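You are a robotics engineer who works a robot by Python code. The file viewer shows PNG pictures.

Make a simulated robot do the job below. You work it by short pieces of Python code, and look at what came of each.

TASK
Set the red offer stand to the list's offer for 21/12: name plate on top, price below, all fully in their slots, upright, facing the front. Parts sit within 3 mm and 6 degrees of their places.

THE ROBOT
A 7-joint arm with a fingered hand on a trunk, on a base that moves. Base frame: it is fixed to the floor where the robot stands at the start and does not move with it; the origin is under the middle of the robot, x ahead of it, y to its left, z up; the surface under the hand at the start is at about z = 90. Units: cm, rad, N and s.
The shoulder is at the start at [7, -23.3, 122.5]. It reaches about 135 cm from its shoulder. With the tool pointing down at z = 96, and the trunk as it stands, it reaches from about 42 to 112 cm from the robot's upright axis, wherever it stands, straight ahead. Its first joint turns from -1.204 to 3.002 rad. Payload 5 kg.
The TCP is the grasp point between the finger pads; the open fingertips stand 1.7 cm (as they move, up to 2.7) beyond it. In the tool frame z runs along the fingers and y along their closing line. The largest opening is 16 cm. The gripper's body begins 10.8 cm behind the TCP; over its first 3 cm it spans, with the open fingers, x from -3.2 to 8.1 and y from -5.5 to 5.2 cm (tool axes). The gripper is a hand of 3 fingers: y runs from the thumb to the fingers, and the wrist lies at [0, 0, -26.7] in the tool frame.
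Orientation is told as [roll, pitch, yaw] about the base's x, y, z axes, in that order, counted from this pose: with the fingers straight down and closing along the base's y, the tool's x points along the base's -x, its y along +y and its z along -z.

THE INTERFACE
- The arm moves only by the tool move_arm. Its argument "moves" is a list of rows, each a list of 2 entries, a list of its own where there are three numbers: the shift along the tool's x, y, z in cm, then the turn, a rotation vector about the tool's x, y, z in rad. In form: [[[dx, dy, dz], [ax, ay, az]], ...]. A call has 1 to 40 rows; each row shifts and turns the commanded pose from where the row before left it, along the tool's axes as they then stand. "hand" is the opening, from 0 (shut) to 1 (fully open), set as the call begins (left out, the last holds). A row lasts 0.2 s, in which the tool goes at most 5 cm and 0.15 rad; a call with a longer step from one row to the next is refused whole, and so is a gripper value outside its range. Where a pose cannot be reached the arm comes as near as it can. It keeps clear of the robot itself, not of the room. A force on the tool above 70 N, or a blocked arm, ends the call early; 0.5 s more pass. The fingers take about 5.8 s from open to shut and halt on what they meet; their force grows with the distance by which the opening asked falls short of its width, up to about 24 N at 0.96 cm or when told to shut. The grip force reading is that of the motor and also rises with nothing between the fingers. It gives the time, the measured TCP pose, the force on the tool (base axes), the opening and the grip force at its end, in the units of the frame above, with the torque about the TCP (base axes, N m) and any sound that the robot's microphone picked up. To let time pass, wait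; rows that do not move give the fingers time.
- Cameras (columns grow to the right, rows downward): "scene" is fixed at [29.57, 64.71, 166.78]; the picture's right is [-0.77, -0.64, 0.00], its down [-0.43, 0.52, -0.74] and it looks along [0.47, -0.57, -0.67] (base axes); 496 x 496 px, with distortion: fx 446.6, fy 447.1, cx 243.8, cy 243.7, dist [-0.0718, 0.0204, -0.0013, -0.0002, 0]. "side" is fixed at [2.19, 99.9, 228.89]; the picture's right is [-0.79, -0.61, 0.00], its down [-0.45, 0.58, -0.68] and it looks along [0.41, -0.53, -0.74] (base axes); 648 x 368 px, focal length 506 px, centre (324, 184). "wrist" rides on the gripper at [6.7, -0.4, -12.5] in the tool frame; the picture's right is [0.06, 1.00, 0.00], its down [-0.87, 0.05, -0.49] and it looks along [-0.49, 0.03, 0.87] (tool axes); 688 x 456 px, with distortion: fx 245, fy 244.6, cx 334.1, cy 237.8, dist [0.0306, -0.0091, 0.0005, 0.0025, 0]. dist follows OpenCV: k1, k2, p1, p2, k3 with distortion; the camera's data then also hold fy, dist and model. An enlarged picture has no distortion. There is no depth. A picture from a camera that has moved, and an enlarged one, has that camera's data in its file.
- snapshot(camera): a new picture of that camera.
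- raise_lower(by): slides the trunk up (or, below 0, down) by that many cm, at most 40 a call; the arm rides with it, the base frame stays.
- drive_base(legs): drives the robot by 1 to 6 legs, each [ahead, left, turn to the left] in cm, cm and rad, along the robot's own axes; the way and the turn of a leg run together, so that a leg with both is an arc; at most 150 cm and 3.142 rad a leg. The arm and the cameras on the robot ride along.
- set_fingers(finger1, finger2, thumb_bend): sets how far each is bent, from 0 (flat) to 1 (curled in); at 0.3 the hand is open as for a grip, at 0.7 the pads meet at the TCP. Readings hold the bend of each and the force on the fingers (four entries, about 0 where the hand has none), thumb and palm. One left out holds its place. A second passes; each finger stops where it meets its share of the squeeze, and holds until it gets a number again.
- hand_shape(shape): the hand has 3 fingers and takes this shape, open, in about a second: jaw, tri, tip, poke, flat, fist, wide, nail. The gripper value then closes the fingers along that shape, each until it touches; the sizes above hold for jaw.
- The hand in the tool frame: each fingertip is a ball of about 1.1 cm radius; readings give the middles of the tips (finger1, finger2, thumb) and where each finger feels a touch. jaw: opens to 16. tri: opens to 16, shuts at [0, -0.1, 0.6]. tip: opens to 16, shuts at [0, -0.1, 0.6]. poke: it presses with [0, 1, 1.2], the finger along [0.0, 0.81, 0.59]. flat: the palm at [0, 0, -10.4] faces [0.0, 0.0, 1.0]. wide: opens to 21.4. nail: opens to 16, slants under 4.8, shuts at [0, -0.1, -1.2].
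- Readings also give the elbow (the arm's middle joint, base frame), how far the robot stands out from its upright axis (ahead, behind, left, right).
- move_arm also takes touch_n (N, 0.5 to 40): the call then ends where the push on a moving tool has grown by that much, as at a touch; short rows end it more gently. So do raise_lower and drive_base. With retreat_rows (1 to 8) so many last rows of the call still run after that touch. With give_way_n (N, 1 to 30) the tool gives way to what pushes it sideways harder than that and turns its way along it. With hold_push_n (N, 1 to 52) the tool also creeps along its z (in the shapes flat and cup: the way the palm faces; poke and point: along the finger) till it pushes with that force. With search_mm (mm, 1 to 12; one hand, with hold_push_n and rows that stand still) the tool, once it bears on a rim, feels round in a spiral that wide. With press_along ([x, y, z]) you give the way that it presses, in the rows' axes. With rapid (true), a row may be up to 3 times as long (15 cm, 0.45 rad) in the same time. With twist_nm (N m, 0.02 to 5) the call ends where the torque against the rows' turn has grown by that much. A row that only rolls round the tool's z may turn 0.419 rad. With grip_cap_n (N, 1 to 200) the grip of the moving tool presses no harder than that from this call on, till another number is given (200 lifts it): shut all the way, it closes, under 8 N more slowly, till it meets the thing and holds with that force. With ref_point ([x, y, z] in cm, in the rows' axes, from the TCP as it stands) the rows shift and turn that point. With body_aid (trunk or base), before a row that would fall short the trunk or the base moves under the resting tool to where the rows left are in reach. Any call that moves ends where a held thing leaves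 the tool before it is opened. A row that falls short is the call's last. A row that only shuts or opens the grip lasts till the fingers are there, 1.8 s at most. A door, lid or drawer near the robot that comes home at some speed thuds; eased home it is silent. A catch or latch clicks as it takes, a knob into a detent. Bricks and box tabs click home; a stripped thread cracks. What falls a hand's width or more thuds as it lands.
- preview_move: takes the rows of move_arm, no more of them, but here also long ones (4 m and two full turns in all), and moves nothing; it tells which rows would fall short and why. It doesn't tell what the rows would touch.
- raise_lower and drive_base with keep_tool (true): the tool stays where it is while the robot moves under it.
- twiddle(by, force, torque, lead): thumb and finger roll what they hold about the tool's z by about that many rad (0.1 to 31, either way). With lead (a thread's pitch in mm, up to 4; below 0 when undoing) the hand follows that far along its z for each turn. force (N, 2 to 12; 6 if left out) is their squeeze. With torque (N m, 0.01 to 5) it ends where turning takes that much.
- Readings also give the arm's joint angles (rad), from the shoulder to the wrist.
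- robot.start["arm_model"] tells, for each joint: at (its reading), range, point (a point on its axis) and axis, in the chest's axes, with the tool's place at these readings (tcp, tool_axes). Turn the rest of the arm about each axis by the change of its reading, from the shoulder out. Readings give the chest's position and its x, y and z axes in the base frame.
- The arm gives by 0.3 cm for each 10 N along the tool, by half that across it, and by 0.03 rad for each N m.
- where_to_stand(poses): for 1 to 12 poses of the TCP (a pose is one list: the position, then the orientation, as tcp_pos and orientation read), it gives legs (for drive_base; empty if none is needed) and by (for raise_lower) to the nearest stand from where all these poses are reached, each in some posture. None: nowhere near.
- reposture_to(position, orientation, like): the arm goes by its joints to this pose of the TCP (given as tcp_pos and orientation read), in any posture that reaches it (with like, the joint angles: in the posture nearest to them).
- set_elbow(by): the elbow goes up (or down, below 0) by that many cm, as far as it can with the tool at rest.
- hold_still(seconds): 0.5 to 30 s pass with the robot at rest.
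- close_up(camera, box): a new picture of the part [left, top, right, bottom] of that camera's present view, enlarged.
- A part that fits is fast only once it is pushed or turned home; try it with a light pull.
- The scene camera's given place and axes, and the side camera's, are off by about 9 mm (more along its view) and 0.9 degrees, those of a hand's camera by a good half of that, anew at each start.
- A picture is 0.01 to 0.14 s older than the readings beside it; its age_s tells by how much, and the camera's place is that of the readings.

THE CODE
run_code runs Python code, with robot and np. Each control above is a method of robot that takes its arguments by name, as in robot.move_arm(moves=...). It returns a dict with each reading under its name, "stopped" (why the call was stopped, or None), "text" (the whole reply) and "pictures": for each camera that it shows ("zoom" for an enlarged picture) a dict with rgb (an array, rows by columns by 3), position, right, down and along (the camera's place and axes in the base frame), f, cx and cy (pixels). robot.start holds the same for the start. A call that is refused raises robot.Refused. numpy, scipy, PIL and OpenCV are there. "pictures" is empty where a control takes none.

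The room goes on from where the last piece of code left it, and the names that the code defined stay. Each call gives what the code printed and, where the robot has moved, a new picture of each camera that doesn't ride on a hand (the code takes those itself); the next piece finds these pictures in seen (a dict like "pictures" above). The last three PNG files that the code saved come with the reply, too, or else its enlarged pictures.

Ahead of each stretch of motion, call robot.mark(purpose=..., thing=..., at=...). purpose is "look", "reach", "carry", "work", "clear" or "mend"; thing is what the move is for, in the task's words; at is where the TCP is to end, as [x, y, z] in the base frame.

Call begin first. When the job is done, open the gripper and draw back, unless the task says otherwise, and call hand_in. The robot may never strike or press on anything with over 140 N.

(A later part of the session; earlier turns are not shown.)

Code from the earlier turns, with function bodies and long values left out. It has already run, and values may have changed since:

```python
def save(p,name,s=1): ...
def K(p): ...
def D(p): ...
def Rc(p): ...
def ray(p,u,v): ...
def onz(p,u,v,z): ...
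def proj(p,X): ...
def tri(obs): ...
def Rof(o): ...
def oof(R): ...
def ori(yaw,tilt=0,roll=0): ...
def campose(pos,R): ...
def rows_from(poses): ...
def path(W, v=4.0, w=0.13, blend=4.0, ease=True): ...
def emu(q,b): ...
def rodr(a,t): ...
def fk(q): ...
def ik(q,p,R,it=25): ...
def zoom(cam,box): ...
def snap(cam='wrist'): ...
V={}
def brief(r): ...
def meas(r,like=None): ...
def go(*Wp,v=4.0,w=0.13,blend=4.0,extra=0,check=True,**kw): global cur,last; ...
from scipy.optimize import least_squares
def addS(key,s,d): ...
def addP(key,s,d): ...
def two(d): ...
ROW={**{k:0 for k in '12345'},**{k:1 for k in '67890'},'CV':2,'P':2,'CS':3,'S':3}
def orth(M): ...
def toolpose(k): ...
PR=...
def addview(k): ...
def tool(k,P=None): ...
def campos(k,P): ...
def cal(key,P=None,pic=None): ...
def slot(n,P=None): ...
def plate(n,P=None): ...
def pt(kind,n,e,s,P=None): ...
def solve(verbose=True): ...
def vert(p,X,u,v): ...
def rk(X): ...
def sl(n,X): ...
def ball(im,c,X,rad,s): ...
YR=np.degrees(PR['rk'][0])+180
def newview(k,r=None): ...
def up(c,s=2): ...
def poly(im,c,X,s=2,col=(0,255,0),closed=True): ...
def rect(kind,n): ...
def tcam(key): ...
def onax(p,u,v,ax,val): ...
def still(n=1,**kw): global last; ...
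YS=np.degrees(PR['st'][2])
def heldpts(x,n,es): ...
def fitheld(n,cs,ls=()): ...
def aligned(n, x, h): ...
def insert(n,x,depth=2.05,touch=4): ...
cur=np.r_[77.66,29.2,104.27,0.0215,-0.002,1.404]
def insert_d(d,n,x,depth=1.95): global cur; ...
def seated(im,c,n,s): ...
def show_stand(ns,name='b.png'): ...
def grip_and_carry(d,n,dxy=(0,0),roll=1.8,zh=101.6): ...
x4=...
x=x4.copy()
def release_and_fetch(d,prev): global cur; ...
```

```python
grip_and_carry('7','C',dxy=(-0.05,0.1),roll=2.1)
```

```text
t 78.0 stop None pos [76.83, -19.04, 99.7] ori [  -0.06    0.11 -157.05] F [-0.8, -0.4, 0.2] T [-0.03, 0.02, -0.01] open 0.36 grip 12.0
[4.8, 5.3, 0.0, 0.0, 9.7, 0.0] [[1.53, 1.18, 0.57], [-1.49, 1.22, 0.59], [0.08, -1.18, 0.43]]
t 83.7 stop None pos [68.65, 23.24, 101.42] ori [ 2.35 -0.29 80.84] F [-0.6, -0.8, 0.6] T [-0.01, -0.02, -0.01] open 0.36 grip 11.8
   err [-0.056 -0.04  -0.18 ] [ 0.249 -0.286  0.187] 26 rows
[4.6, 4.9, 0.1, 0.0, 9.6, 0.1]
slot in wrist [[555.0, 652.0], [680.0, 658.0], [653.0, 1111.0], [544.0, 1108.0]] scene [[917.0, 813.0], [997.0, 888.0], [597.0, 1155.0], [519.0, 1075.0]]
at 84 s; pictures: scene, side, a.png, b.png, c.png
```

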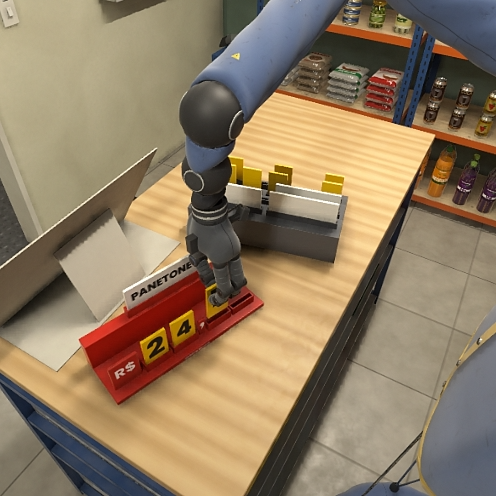

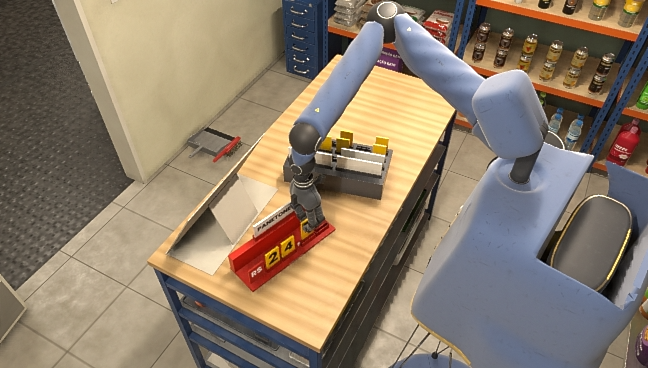

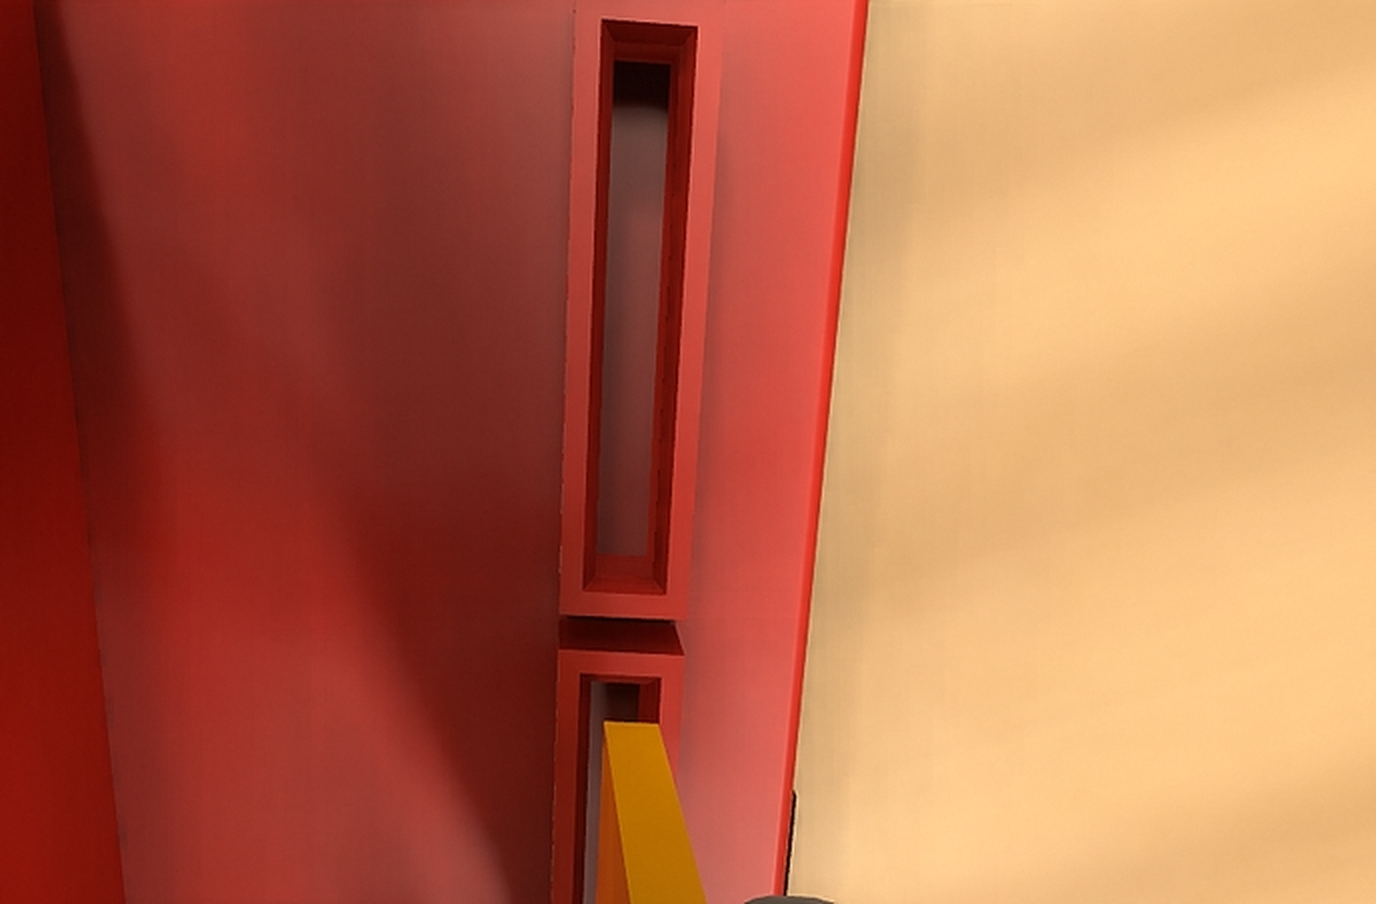

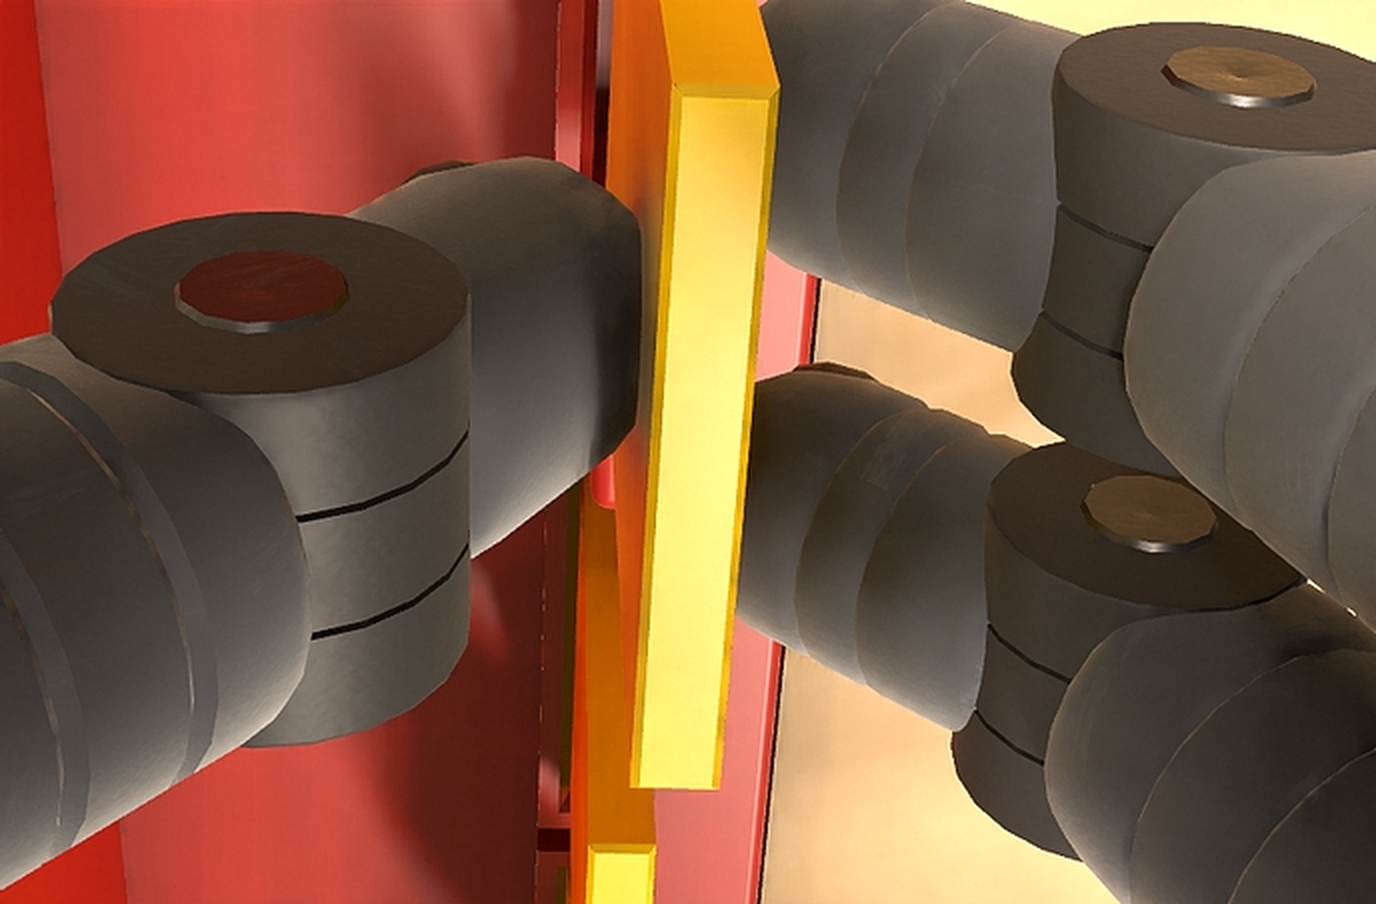

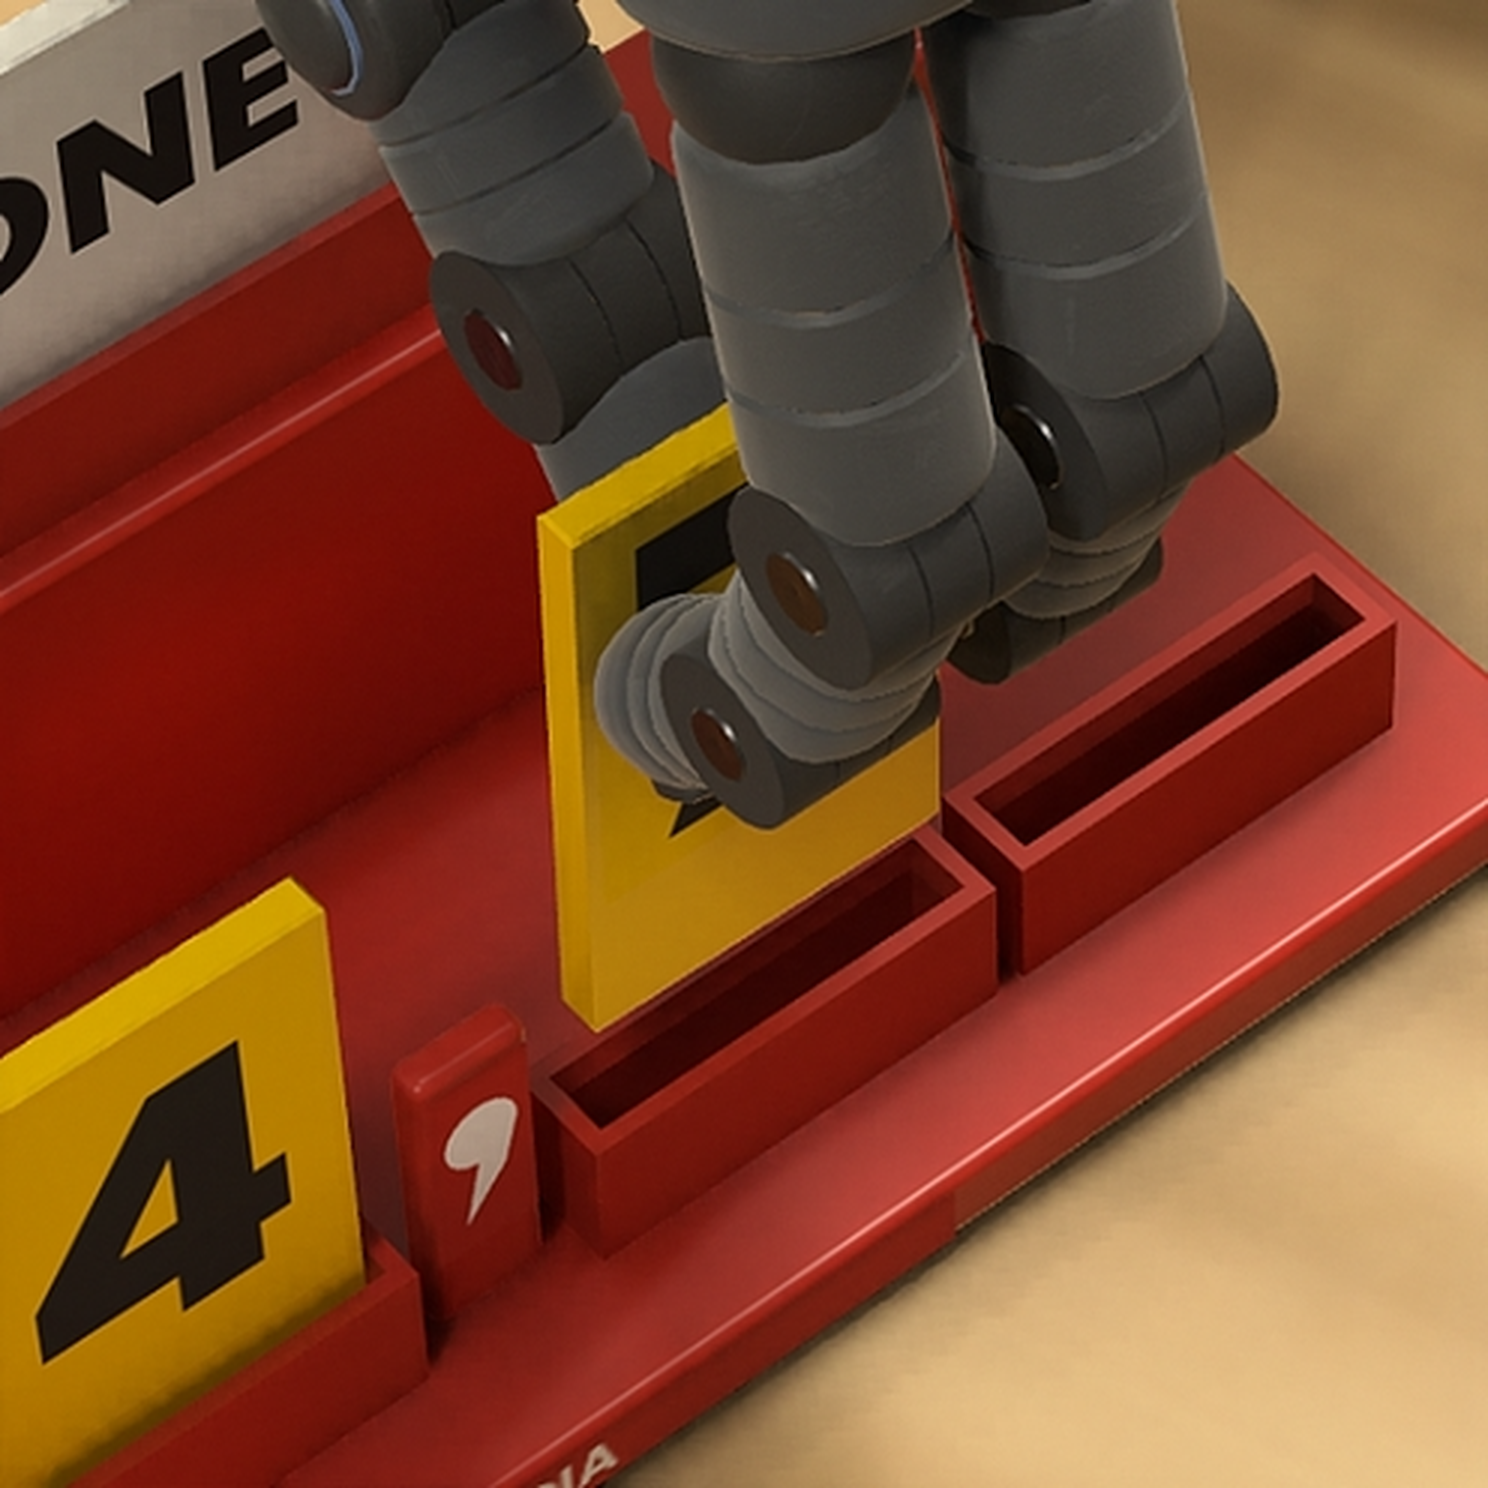

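```python
addS('wh7_b',2,dict(D=[(1,-1,559,614),(1,1,685,620)],C=[(-1,-1,559,649),(-1,1,684,655)]))
addS('wh7_c',2,dict(B=[(1,-1,538,827)],A=[(-1,-1,537,850)]))
addS('sc_h7',3,dict(C=[(-1,1,996,889),(1,1,597,1156)],D=[(1,-1,944,797),(1,1,1024,872),(-1,-1,1314,553),(-1,1,1397,623)],B=[(-1,1,418,1276)]))
solve(False); print(PR['vwh7'],PR['st'],PR['sg'])
def fitheld2(n,cs):
    C={k:cal(k) for k in set(c[0] for c in cs)}
    def res(x):
        e=[proj(C[k],heldpts(x,n,es)+([0,0,x[7]] if k[0]=='w' else 0))[0]-np.array(uv)/s for k,s,es,uv in cs]
        return np.r_[np.concatenate(e),x[6]/.05,x[7]/.15]
    s=least_squares(res,np.r_[0,0,1.5,0,0,0,0.,0],loss='soft_l1',f_scale=1.5); x=s.x
    print('bottom centre (along, front, up)',x[:3],'roll,pitch,yaw',np.degrees(x[3:6]),'dH,dz',x[6:],'\nres',s.fun.round(1)); return x
x7=fitheld2('C',[('wh7_b',2,(-1,-1,0),(604,721)),('wh7_b',2,(-1,1,0),(658,724)),('wh7_c',2,(-1,-1,1),(672,83)),('wh7_c',2,(-1,1,1),(780,86)),('wh7_c',2,(1,-1,1),(630,787)),('wh7_c',2,(1,1,1),(720,789)),
 ('sc_h7',3,(1,-1,1),(537,516)),('sc_h7',3,(1,1,1),(571,551)),('sc_h7',3,(1,1,0),(597,1033)),('sc_h7',3,(1,-1,0),(563,1000)),('sc_h7',3,(-1,1,0),(940,811))])
assert np.abs(x7[:2]).max()<.3 and np.abs(x7[3:6]).max()<.03
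x=x7.copy(); x[3]=max(x[3],np.radians(-.3))
insert_d('7','C',x)
```

```text
[ 0.029  0.013  0.036  0.    -0.     0.   ] [77.607 29.023  1.409] [  2.944   7.804  93.264   7.493   1.208  -7.197 -13.48 ]
bottom centre (along, front, up) [0.048 0.066 1.526] roll,pitch,yaw [-0.591 -0.761 -0.359] dH,dz [ 0.059 -0.04 ] 
res [-0.3  1.1 -0.5  0.9  0.3  0.3 -0.2  0.8 -0.2 -0.2 -0.7 -0.7  1.9  0.3  2.  -0.2  0.6 -0.3  1.2 -0.3  0.8  0.4  1.2 -0.3]
[ 68.706  23.28  101.6     0.037   0.      1.408] [68.812 23.305 98.122  0.042  0.013  1.414]
t 87.0 stop stopped in row 14: the force on the tool changed by as much as was asked; the commanded pose now lies on the row's line, as far along as the tool got pos [68.83, 23.29, 98.09] ori [ 2.41  0.23 80.84] F [-0.4, -0.7, 1.0] T [0.02, 0.02, 0.02] open 0.36 grip 12.4
   err [ 0.018 -0.015 -0.032] [ 0.005 -0.531 -0.175] 15 rows
went down 3.3299999999999983 None
at 87 s; pictures: scene, side, b.png
```

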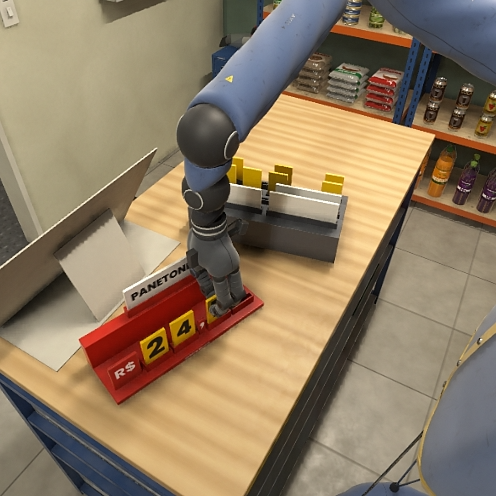

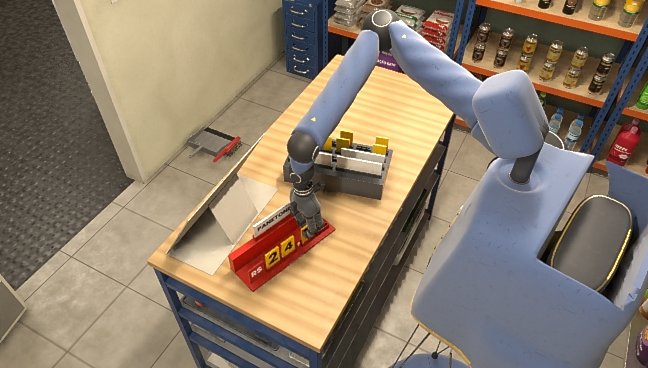

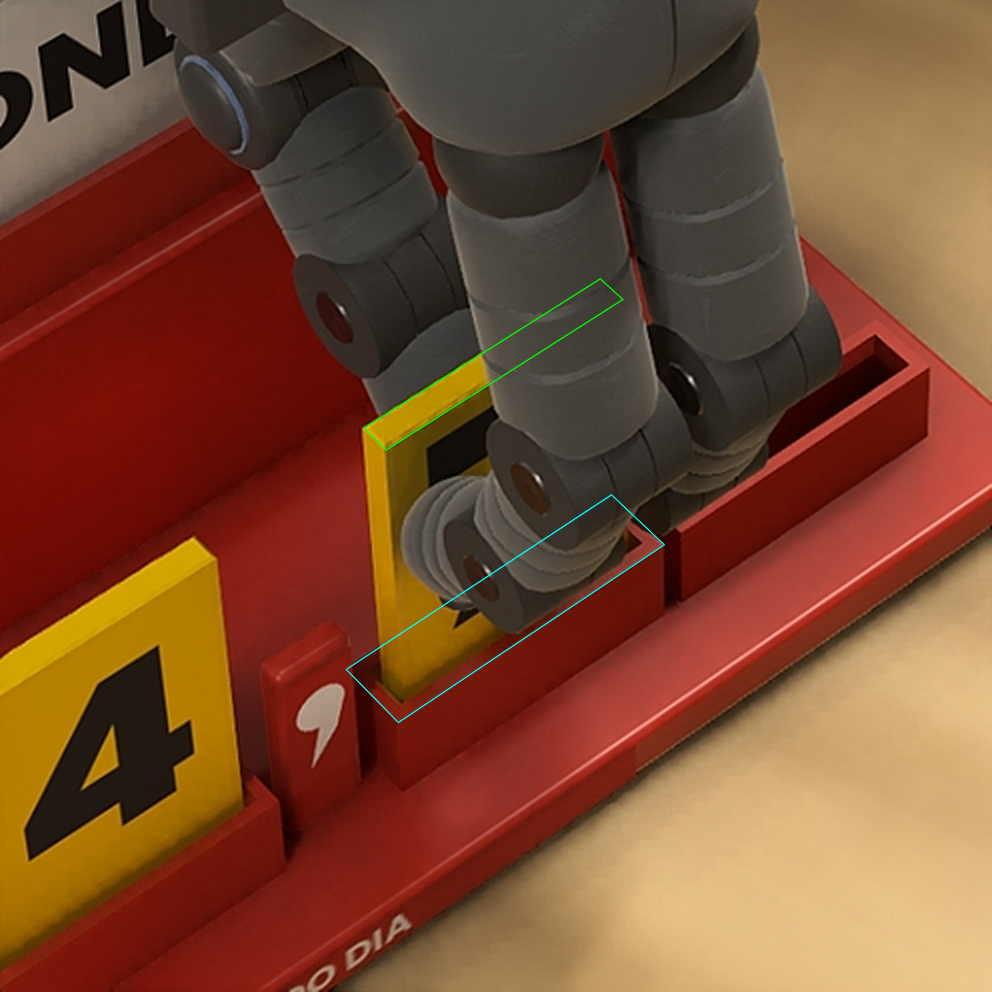

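```python
release_and_fetch('5','digit 7'); show_stand('NABC'); print(last['joint angles'])
```

```text
t 88.3 stop None pos [68.82, 23.31, 98.07] ori [ 2.41  0.23 80.84] F [0.0, 0.2, -0.5] T [0.03, -0.01, -0.01] open 1.65 grip 0.1
[0.0, 0.1, 0.0, 0.0, 0.0, 0.1]
t 94.0 stop None pos [98.7, -17.24, 97.47] ori [  -0.4     0.23 -157.11] F [-0.6, 1.0, 0.6] T [-0.03, 0.0, 0.01] open 1.68 grip 0.1
   err [-0.139 -0.037 -0.529] [-0.401  0.229 -0.174] 26 rows
plate top in tool [ 0.114 -0.058 -1.704] [  -0.387    0.249 -157.11 ]
[1.892, 0.588, -2.286, 1.417, -1.07, 0.339, -2.723]
at 94 s; pictures: scene, side, a.png, b.png
```

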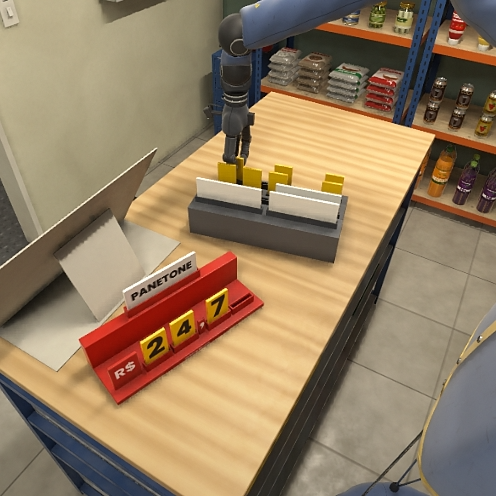

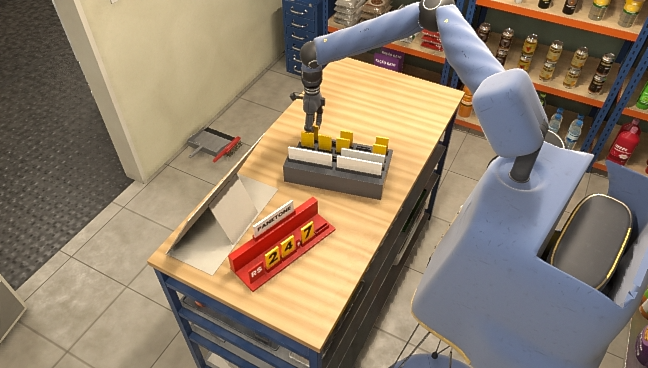

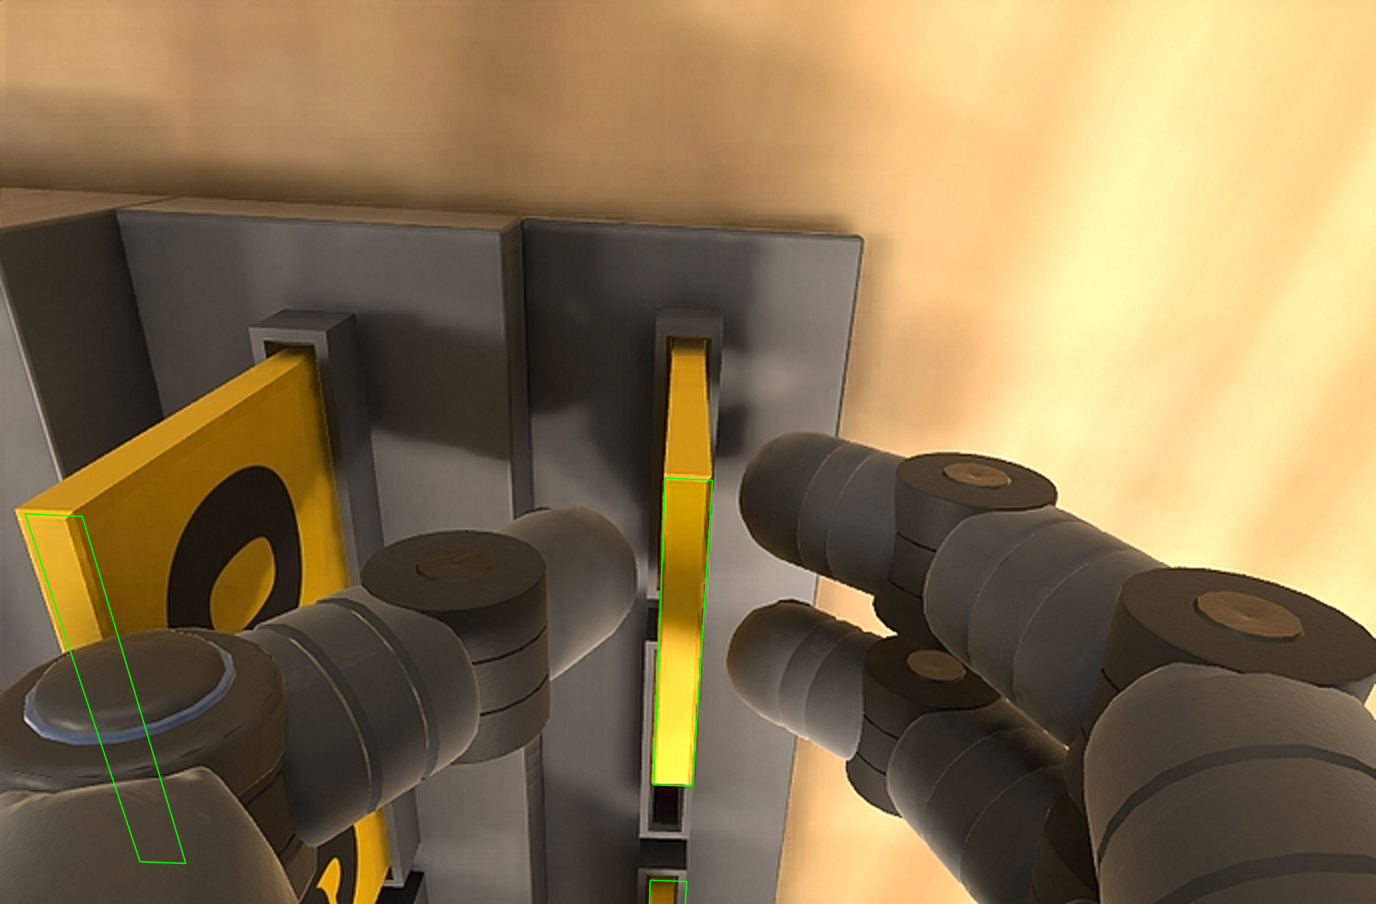

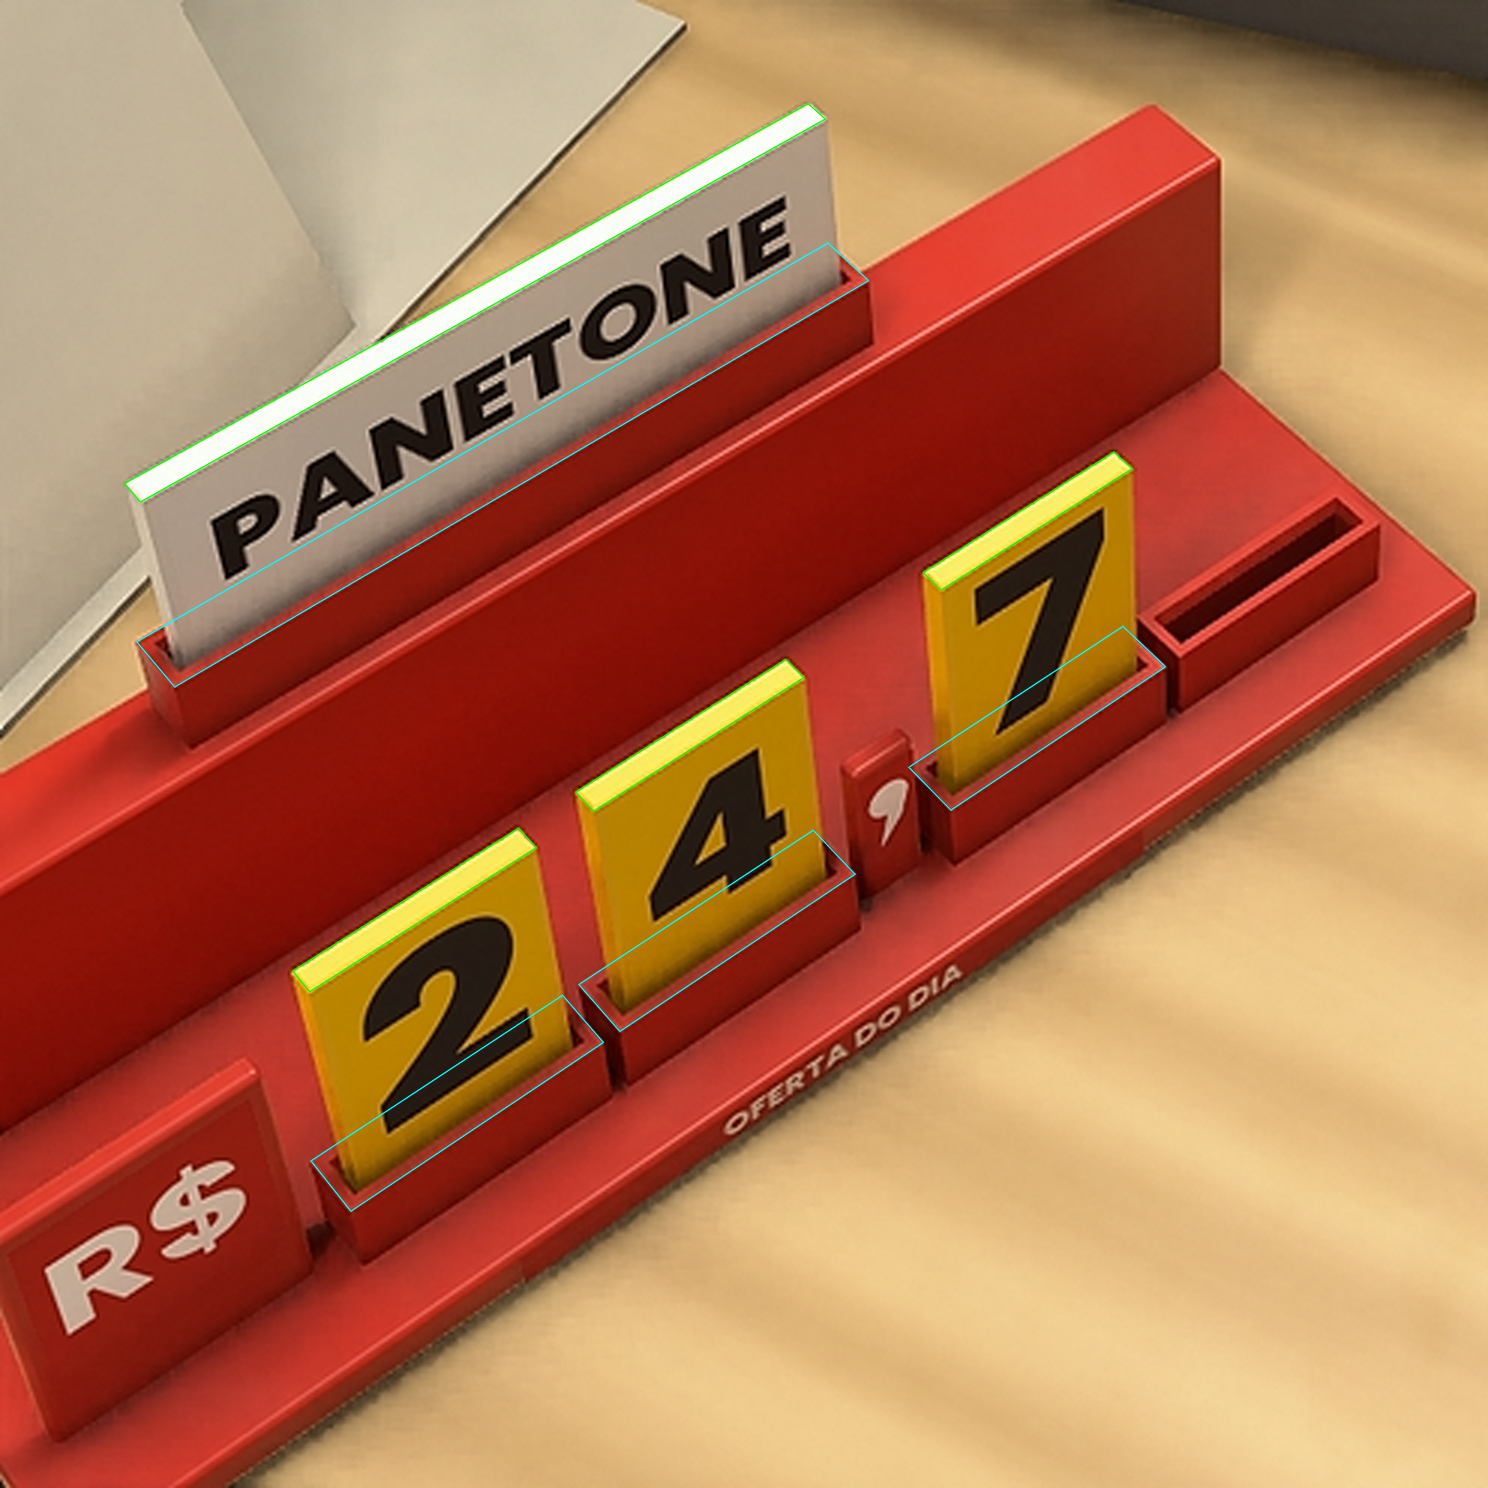

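```python
grip_and_carry('5','D',dxy=(0.0,0.12),roll=2.1)
```

```text
t 95.4 stop None pos [98.7, -17.21, 97.46] ori [  -0.34    0.4  -157.16] F [0.8, -1.1, 0.2] T [0.0, -0.02, 0.01] open 0.28 grip 12.1
[4.2, 5.6, 0.0, 0.0, 9.5, 0.0] [[1.5, 1.09, 0.6], [-1.46, 1.07, 0.63], [-0.08, -1.27, 0.4]]
t 101.1 stop None pos [67.68, 17.1, 101.34] ori [ 2.18 -0.4  80.39] F [-0.3, -0.2, 0.2] T [-0.01, 0.0, 0.04] open 0.31 grip 11.4
   err [-0.055  0.005 -0.26 ] [ 0.077 -0.401 -0.272] 26 rows
[4.8, 5.2, 0.0, 0.0, 9.9, 0.0]
slot in wrist [[560.0, 644.0], [685.0, 649.0], [660.0, 1105.0], [551.0, 1102.0]] scene [[891.0, 835.0], [971.0, 906.0], [597.0, 1156.0], [517.0, 1082.0]]
at 101 s; pictures: scene, side, a.png, b.png, c.png
```

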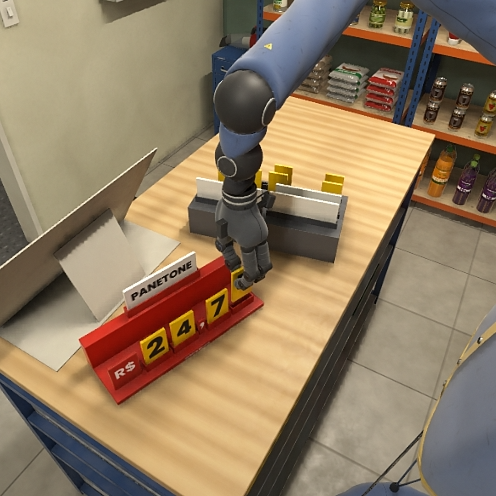

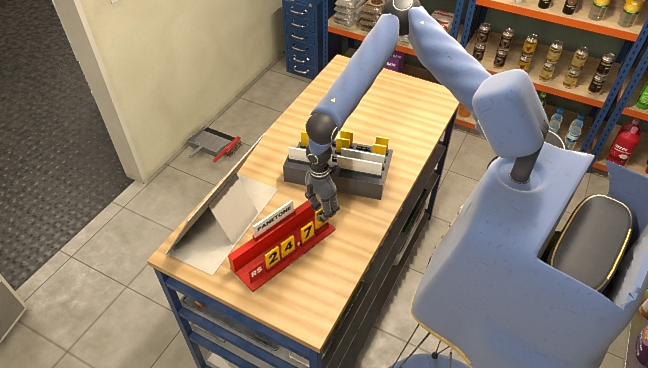

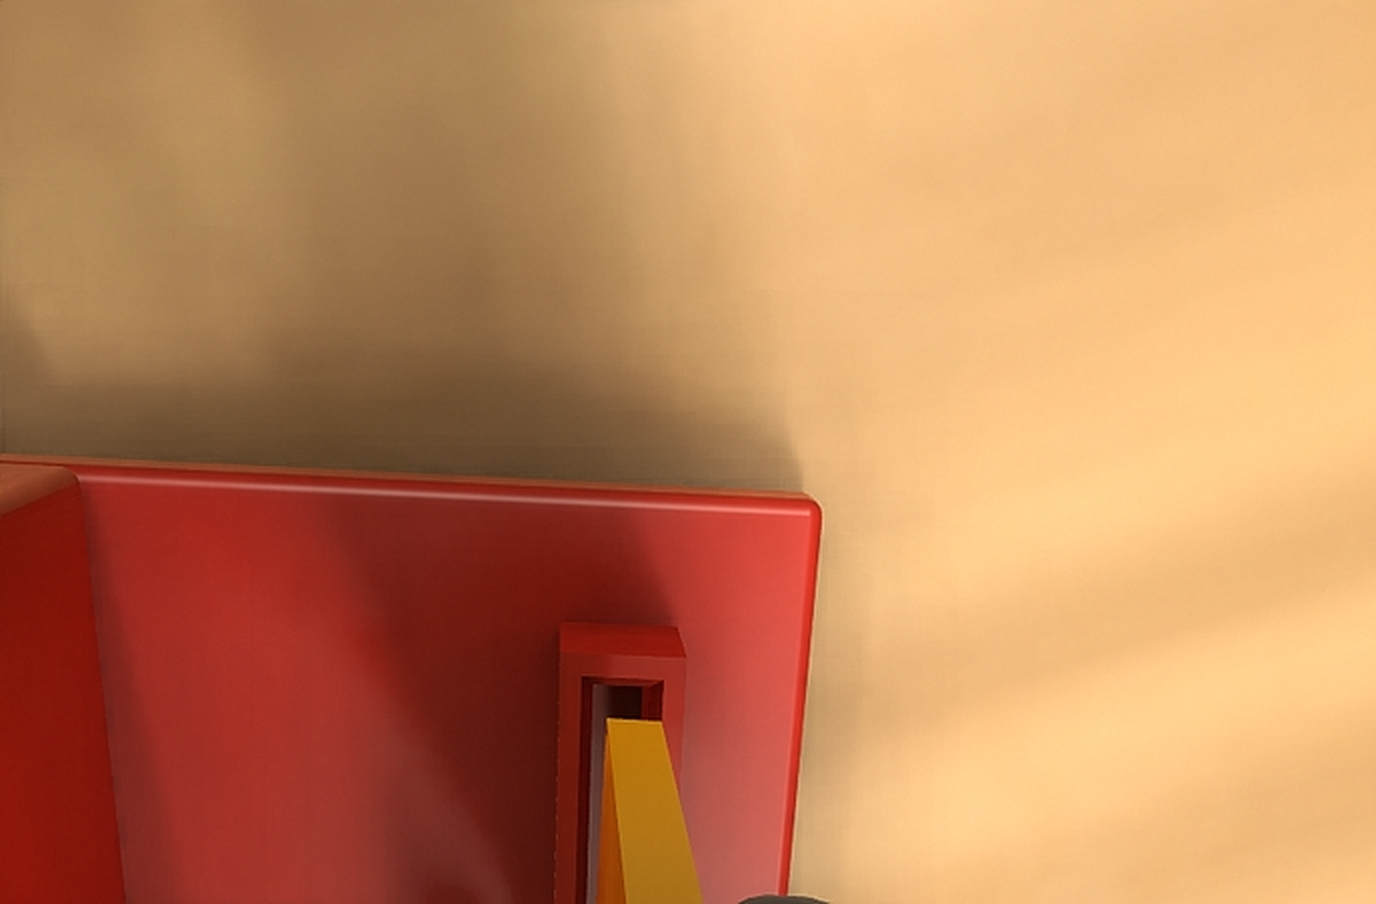

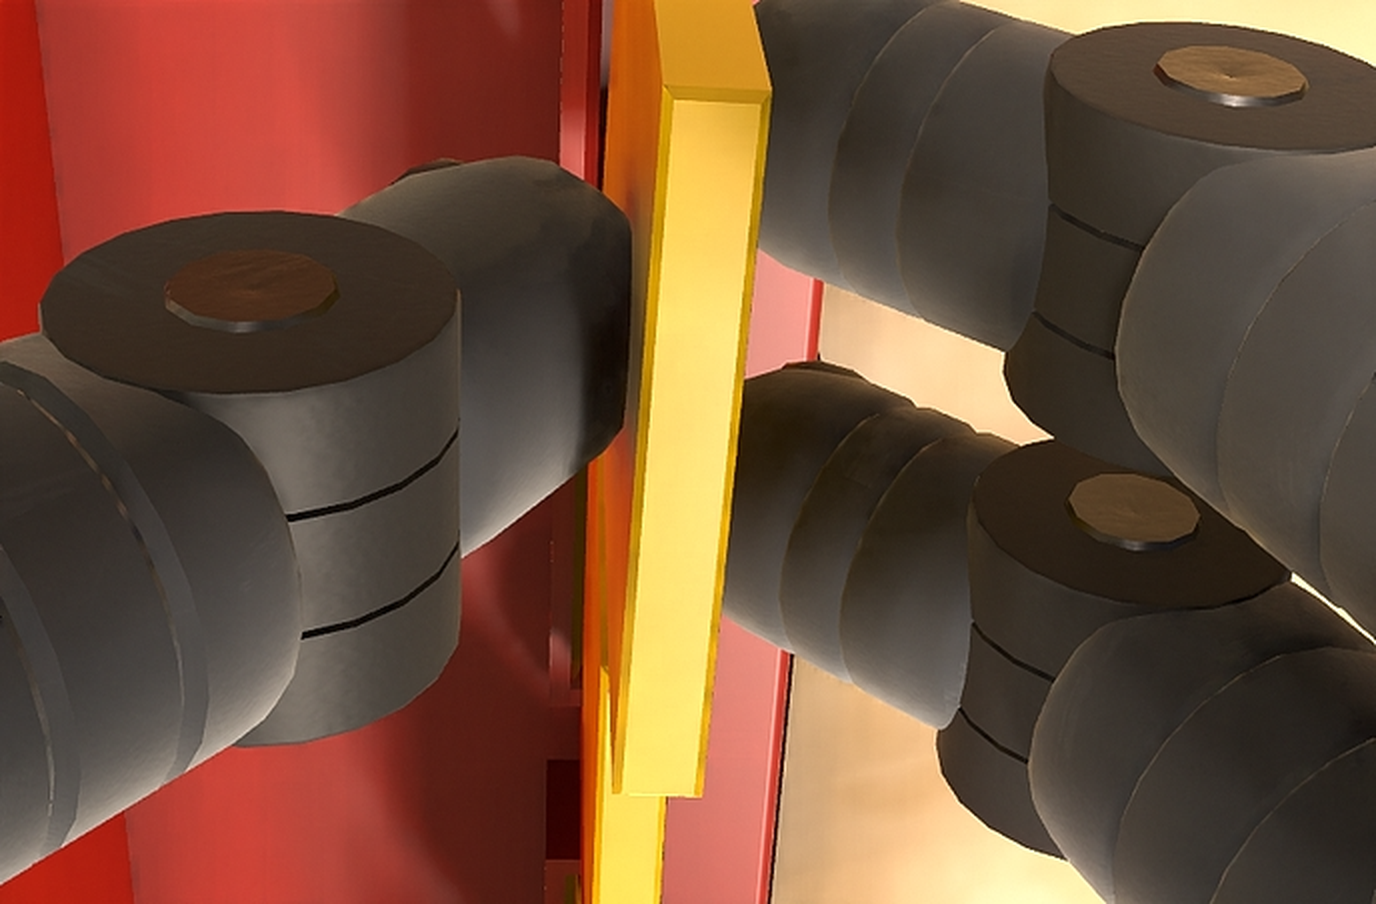

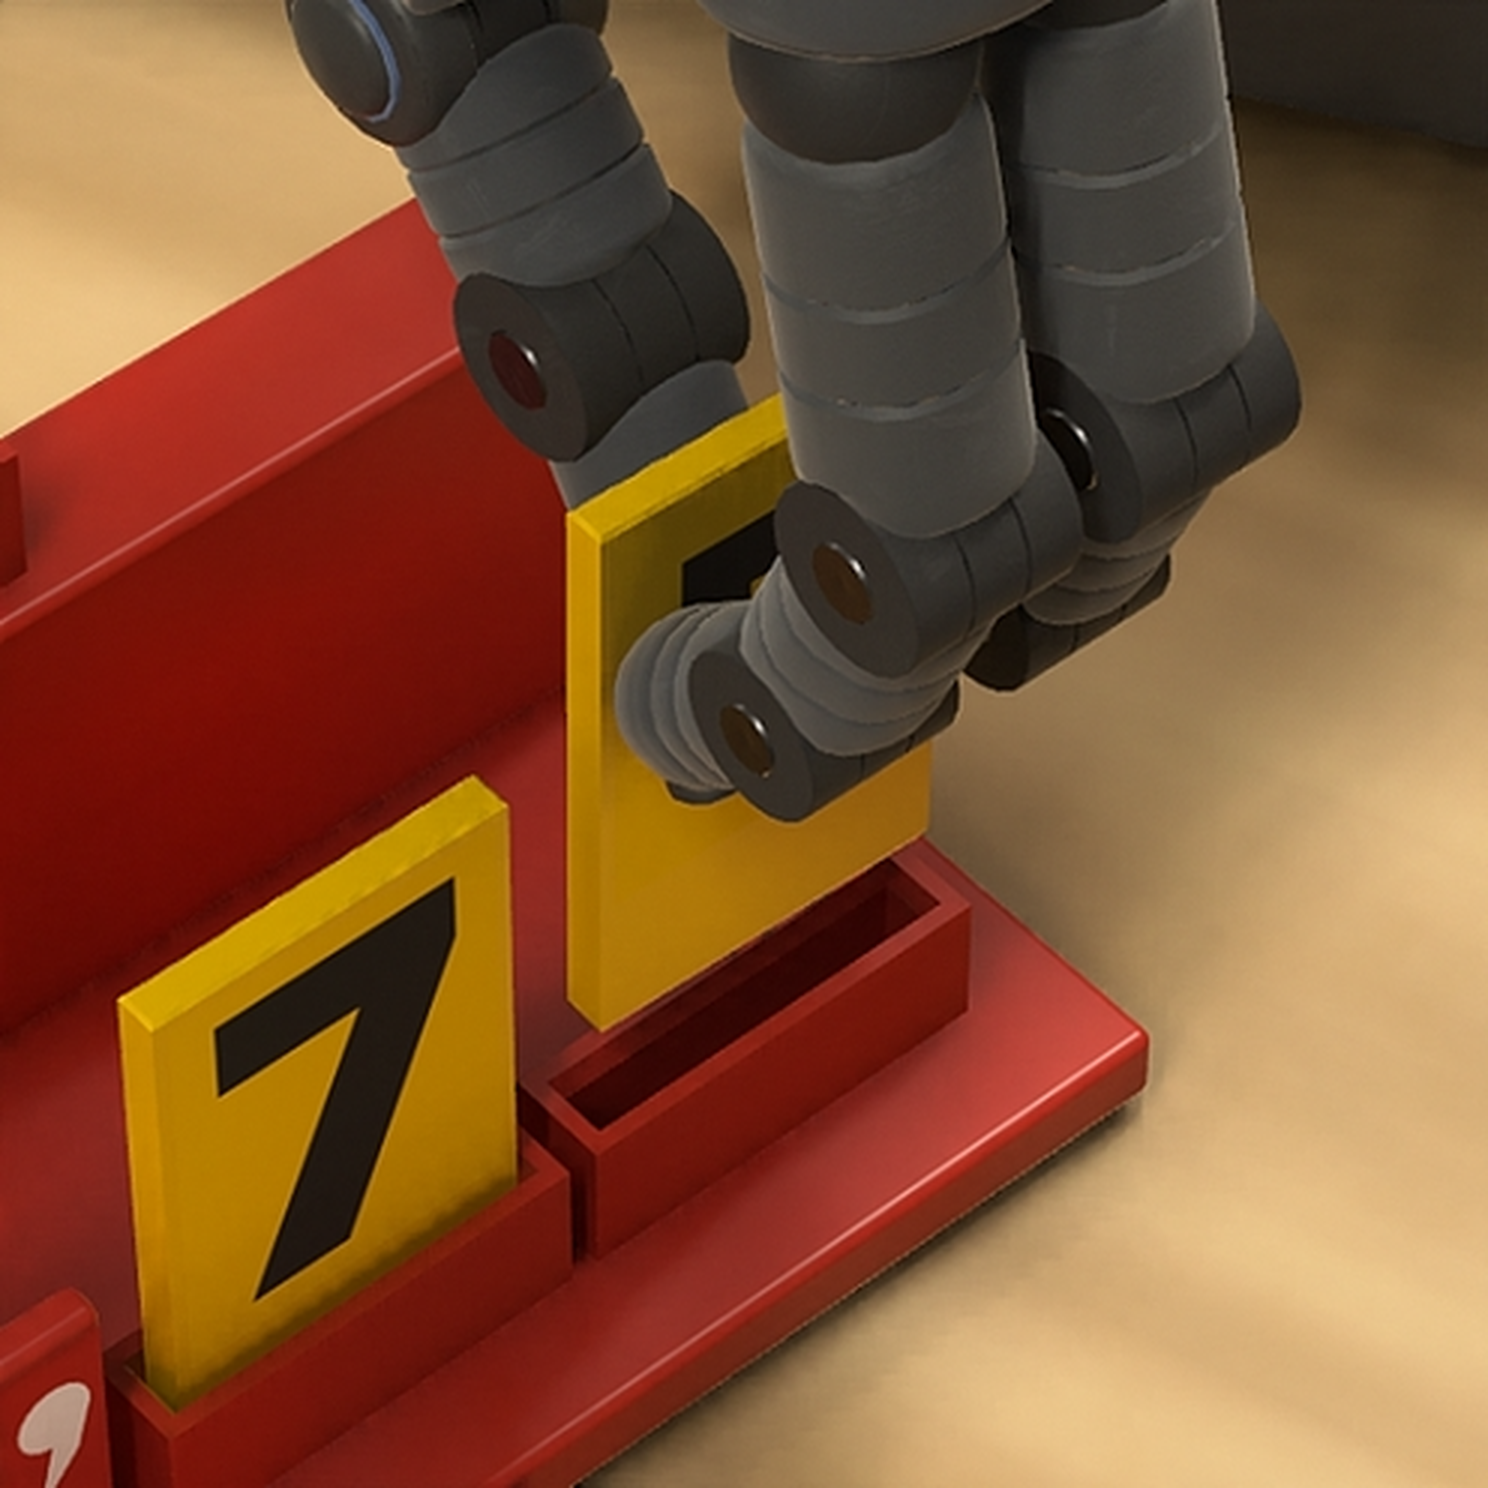

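```python
addS('wh5_b',2,dict(D=[(-1,-1,560,652),(-1,1,686,658)]))
addS('wh5_c',2,dict(C=[(1,-1,549,704)],B=[(-1,-1,545,857)]))
addS('sc_h5',3,dict(D=[(-1,1,971,906),(1,1,596,1156)],C=[(-1,1,570,1173),(1,1,172,1439)]))
solve(False); print(PR['vwh5'],PR['st'],PR['sg'])
x5=fitheld2('D',[('wh5_b',2,(-1,-1,0),(608,718)),('wh5_b',2,(-1,1,0),(661,721)),('wh5_c',2,(-1,-1,1),(664,85)),('wh5_c',2,(-1,1,1),(772,91)),('wh5_c',2,(1,-1,1),(612,794)),('wh5_c',2,(1,1,1),(702,798)),
 ('sc_h5',3,(1,-1,1),(568,512)),('sc_h5',3,(1,1,1),(602,545)),('sc_h5',3,(1,1,0),(603,1031)),('sc_h5',3,(1,-1,0),(568,998)),('sc_h5',3,(-1,1,0),(928,832))])
assert np.abs(x5[:2]).max()<.3 and np.abs(x5[3:6]).max()<.06
insert_d('5','D',x5)
```

```text
[-0.012 -0.059 -0.073 -0.     0.     0.001] [77.613 29.026  1.409] [  2.944   7.802  93.299   7.491   1.207  -7.195 -13.476]
bottom centre (along, front, up) [-0.04   0.037  1.459] roll,pitch,yaw [-0.112 -0.611 -1.528] dH,dz [0.053 0.028] 
res [-0.4  0.4  0.1  0.7 -0.1  0.2  0.3  0.1 -0.3  0.1 -0.3 -0.6  0.6  0.4  0.6 -0.1 -0.3 -0.1  0.8  0.5  0.5 -0.9  1.1  0.2]
[ 67.735  17.095 101.6     0.037   0.      1.408] [67.798 17.199 98.189  0.039  0.011  1.434]
t 104.5 stop stopped in row 15: the force on the tool changed by as much as was asked; the commanded pose now lies on the row's line, as far along as the tool got pos [67.8, 17.23, 98.15] ori [ 2.23 -0.11 81.99] F [-0.4, 0.1, 0.8] T [0.03, 0.05, -0.03] open 0.31 grip 11.6
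   err [ 0.002  0.031 -0.039] [ 0.015 -0.724 -0.197] 15 rows
went down 3.1899999999999977 [-0.21, 0.22, 3.37]
at 105 s; pictures: scene, side, b.png
```

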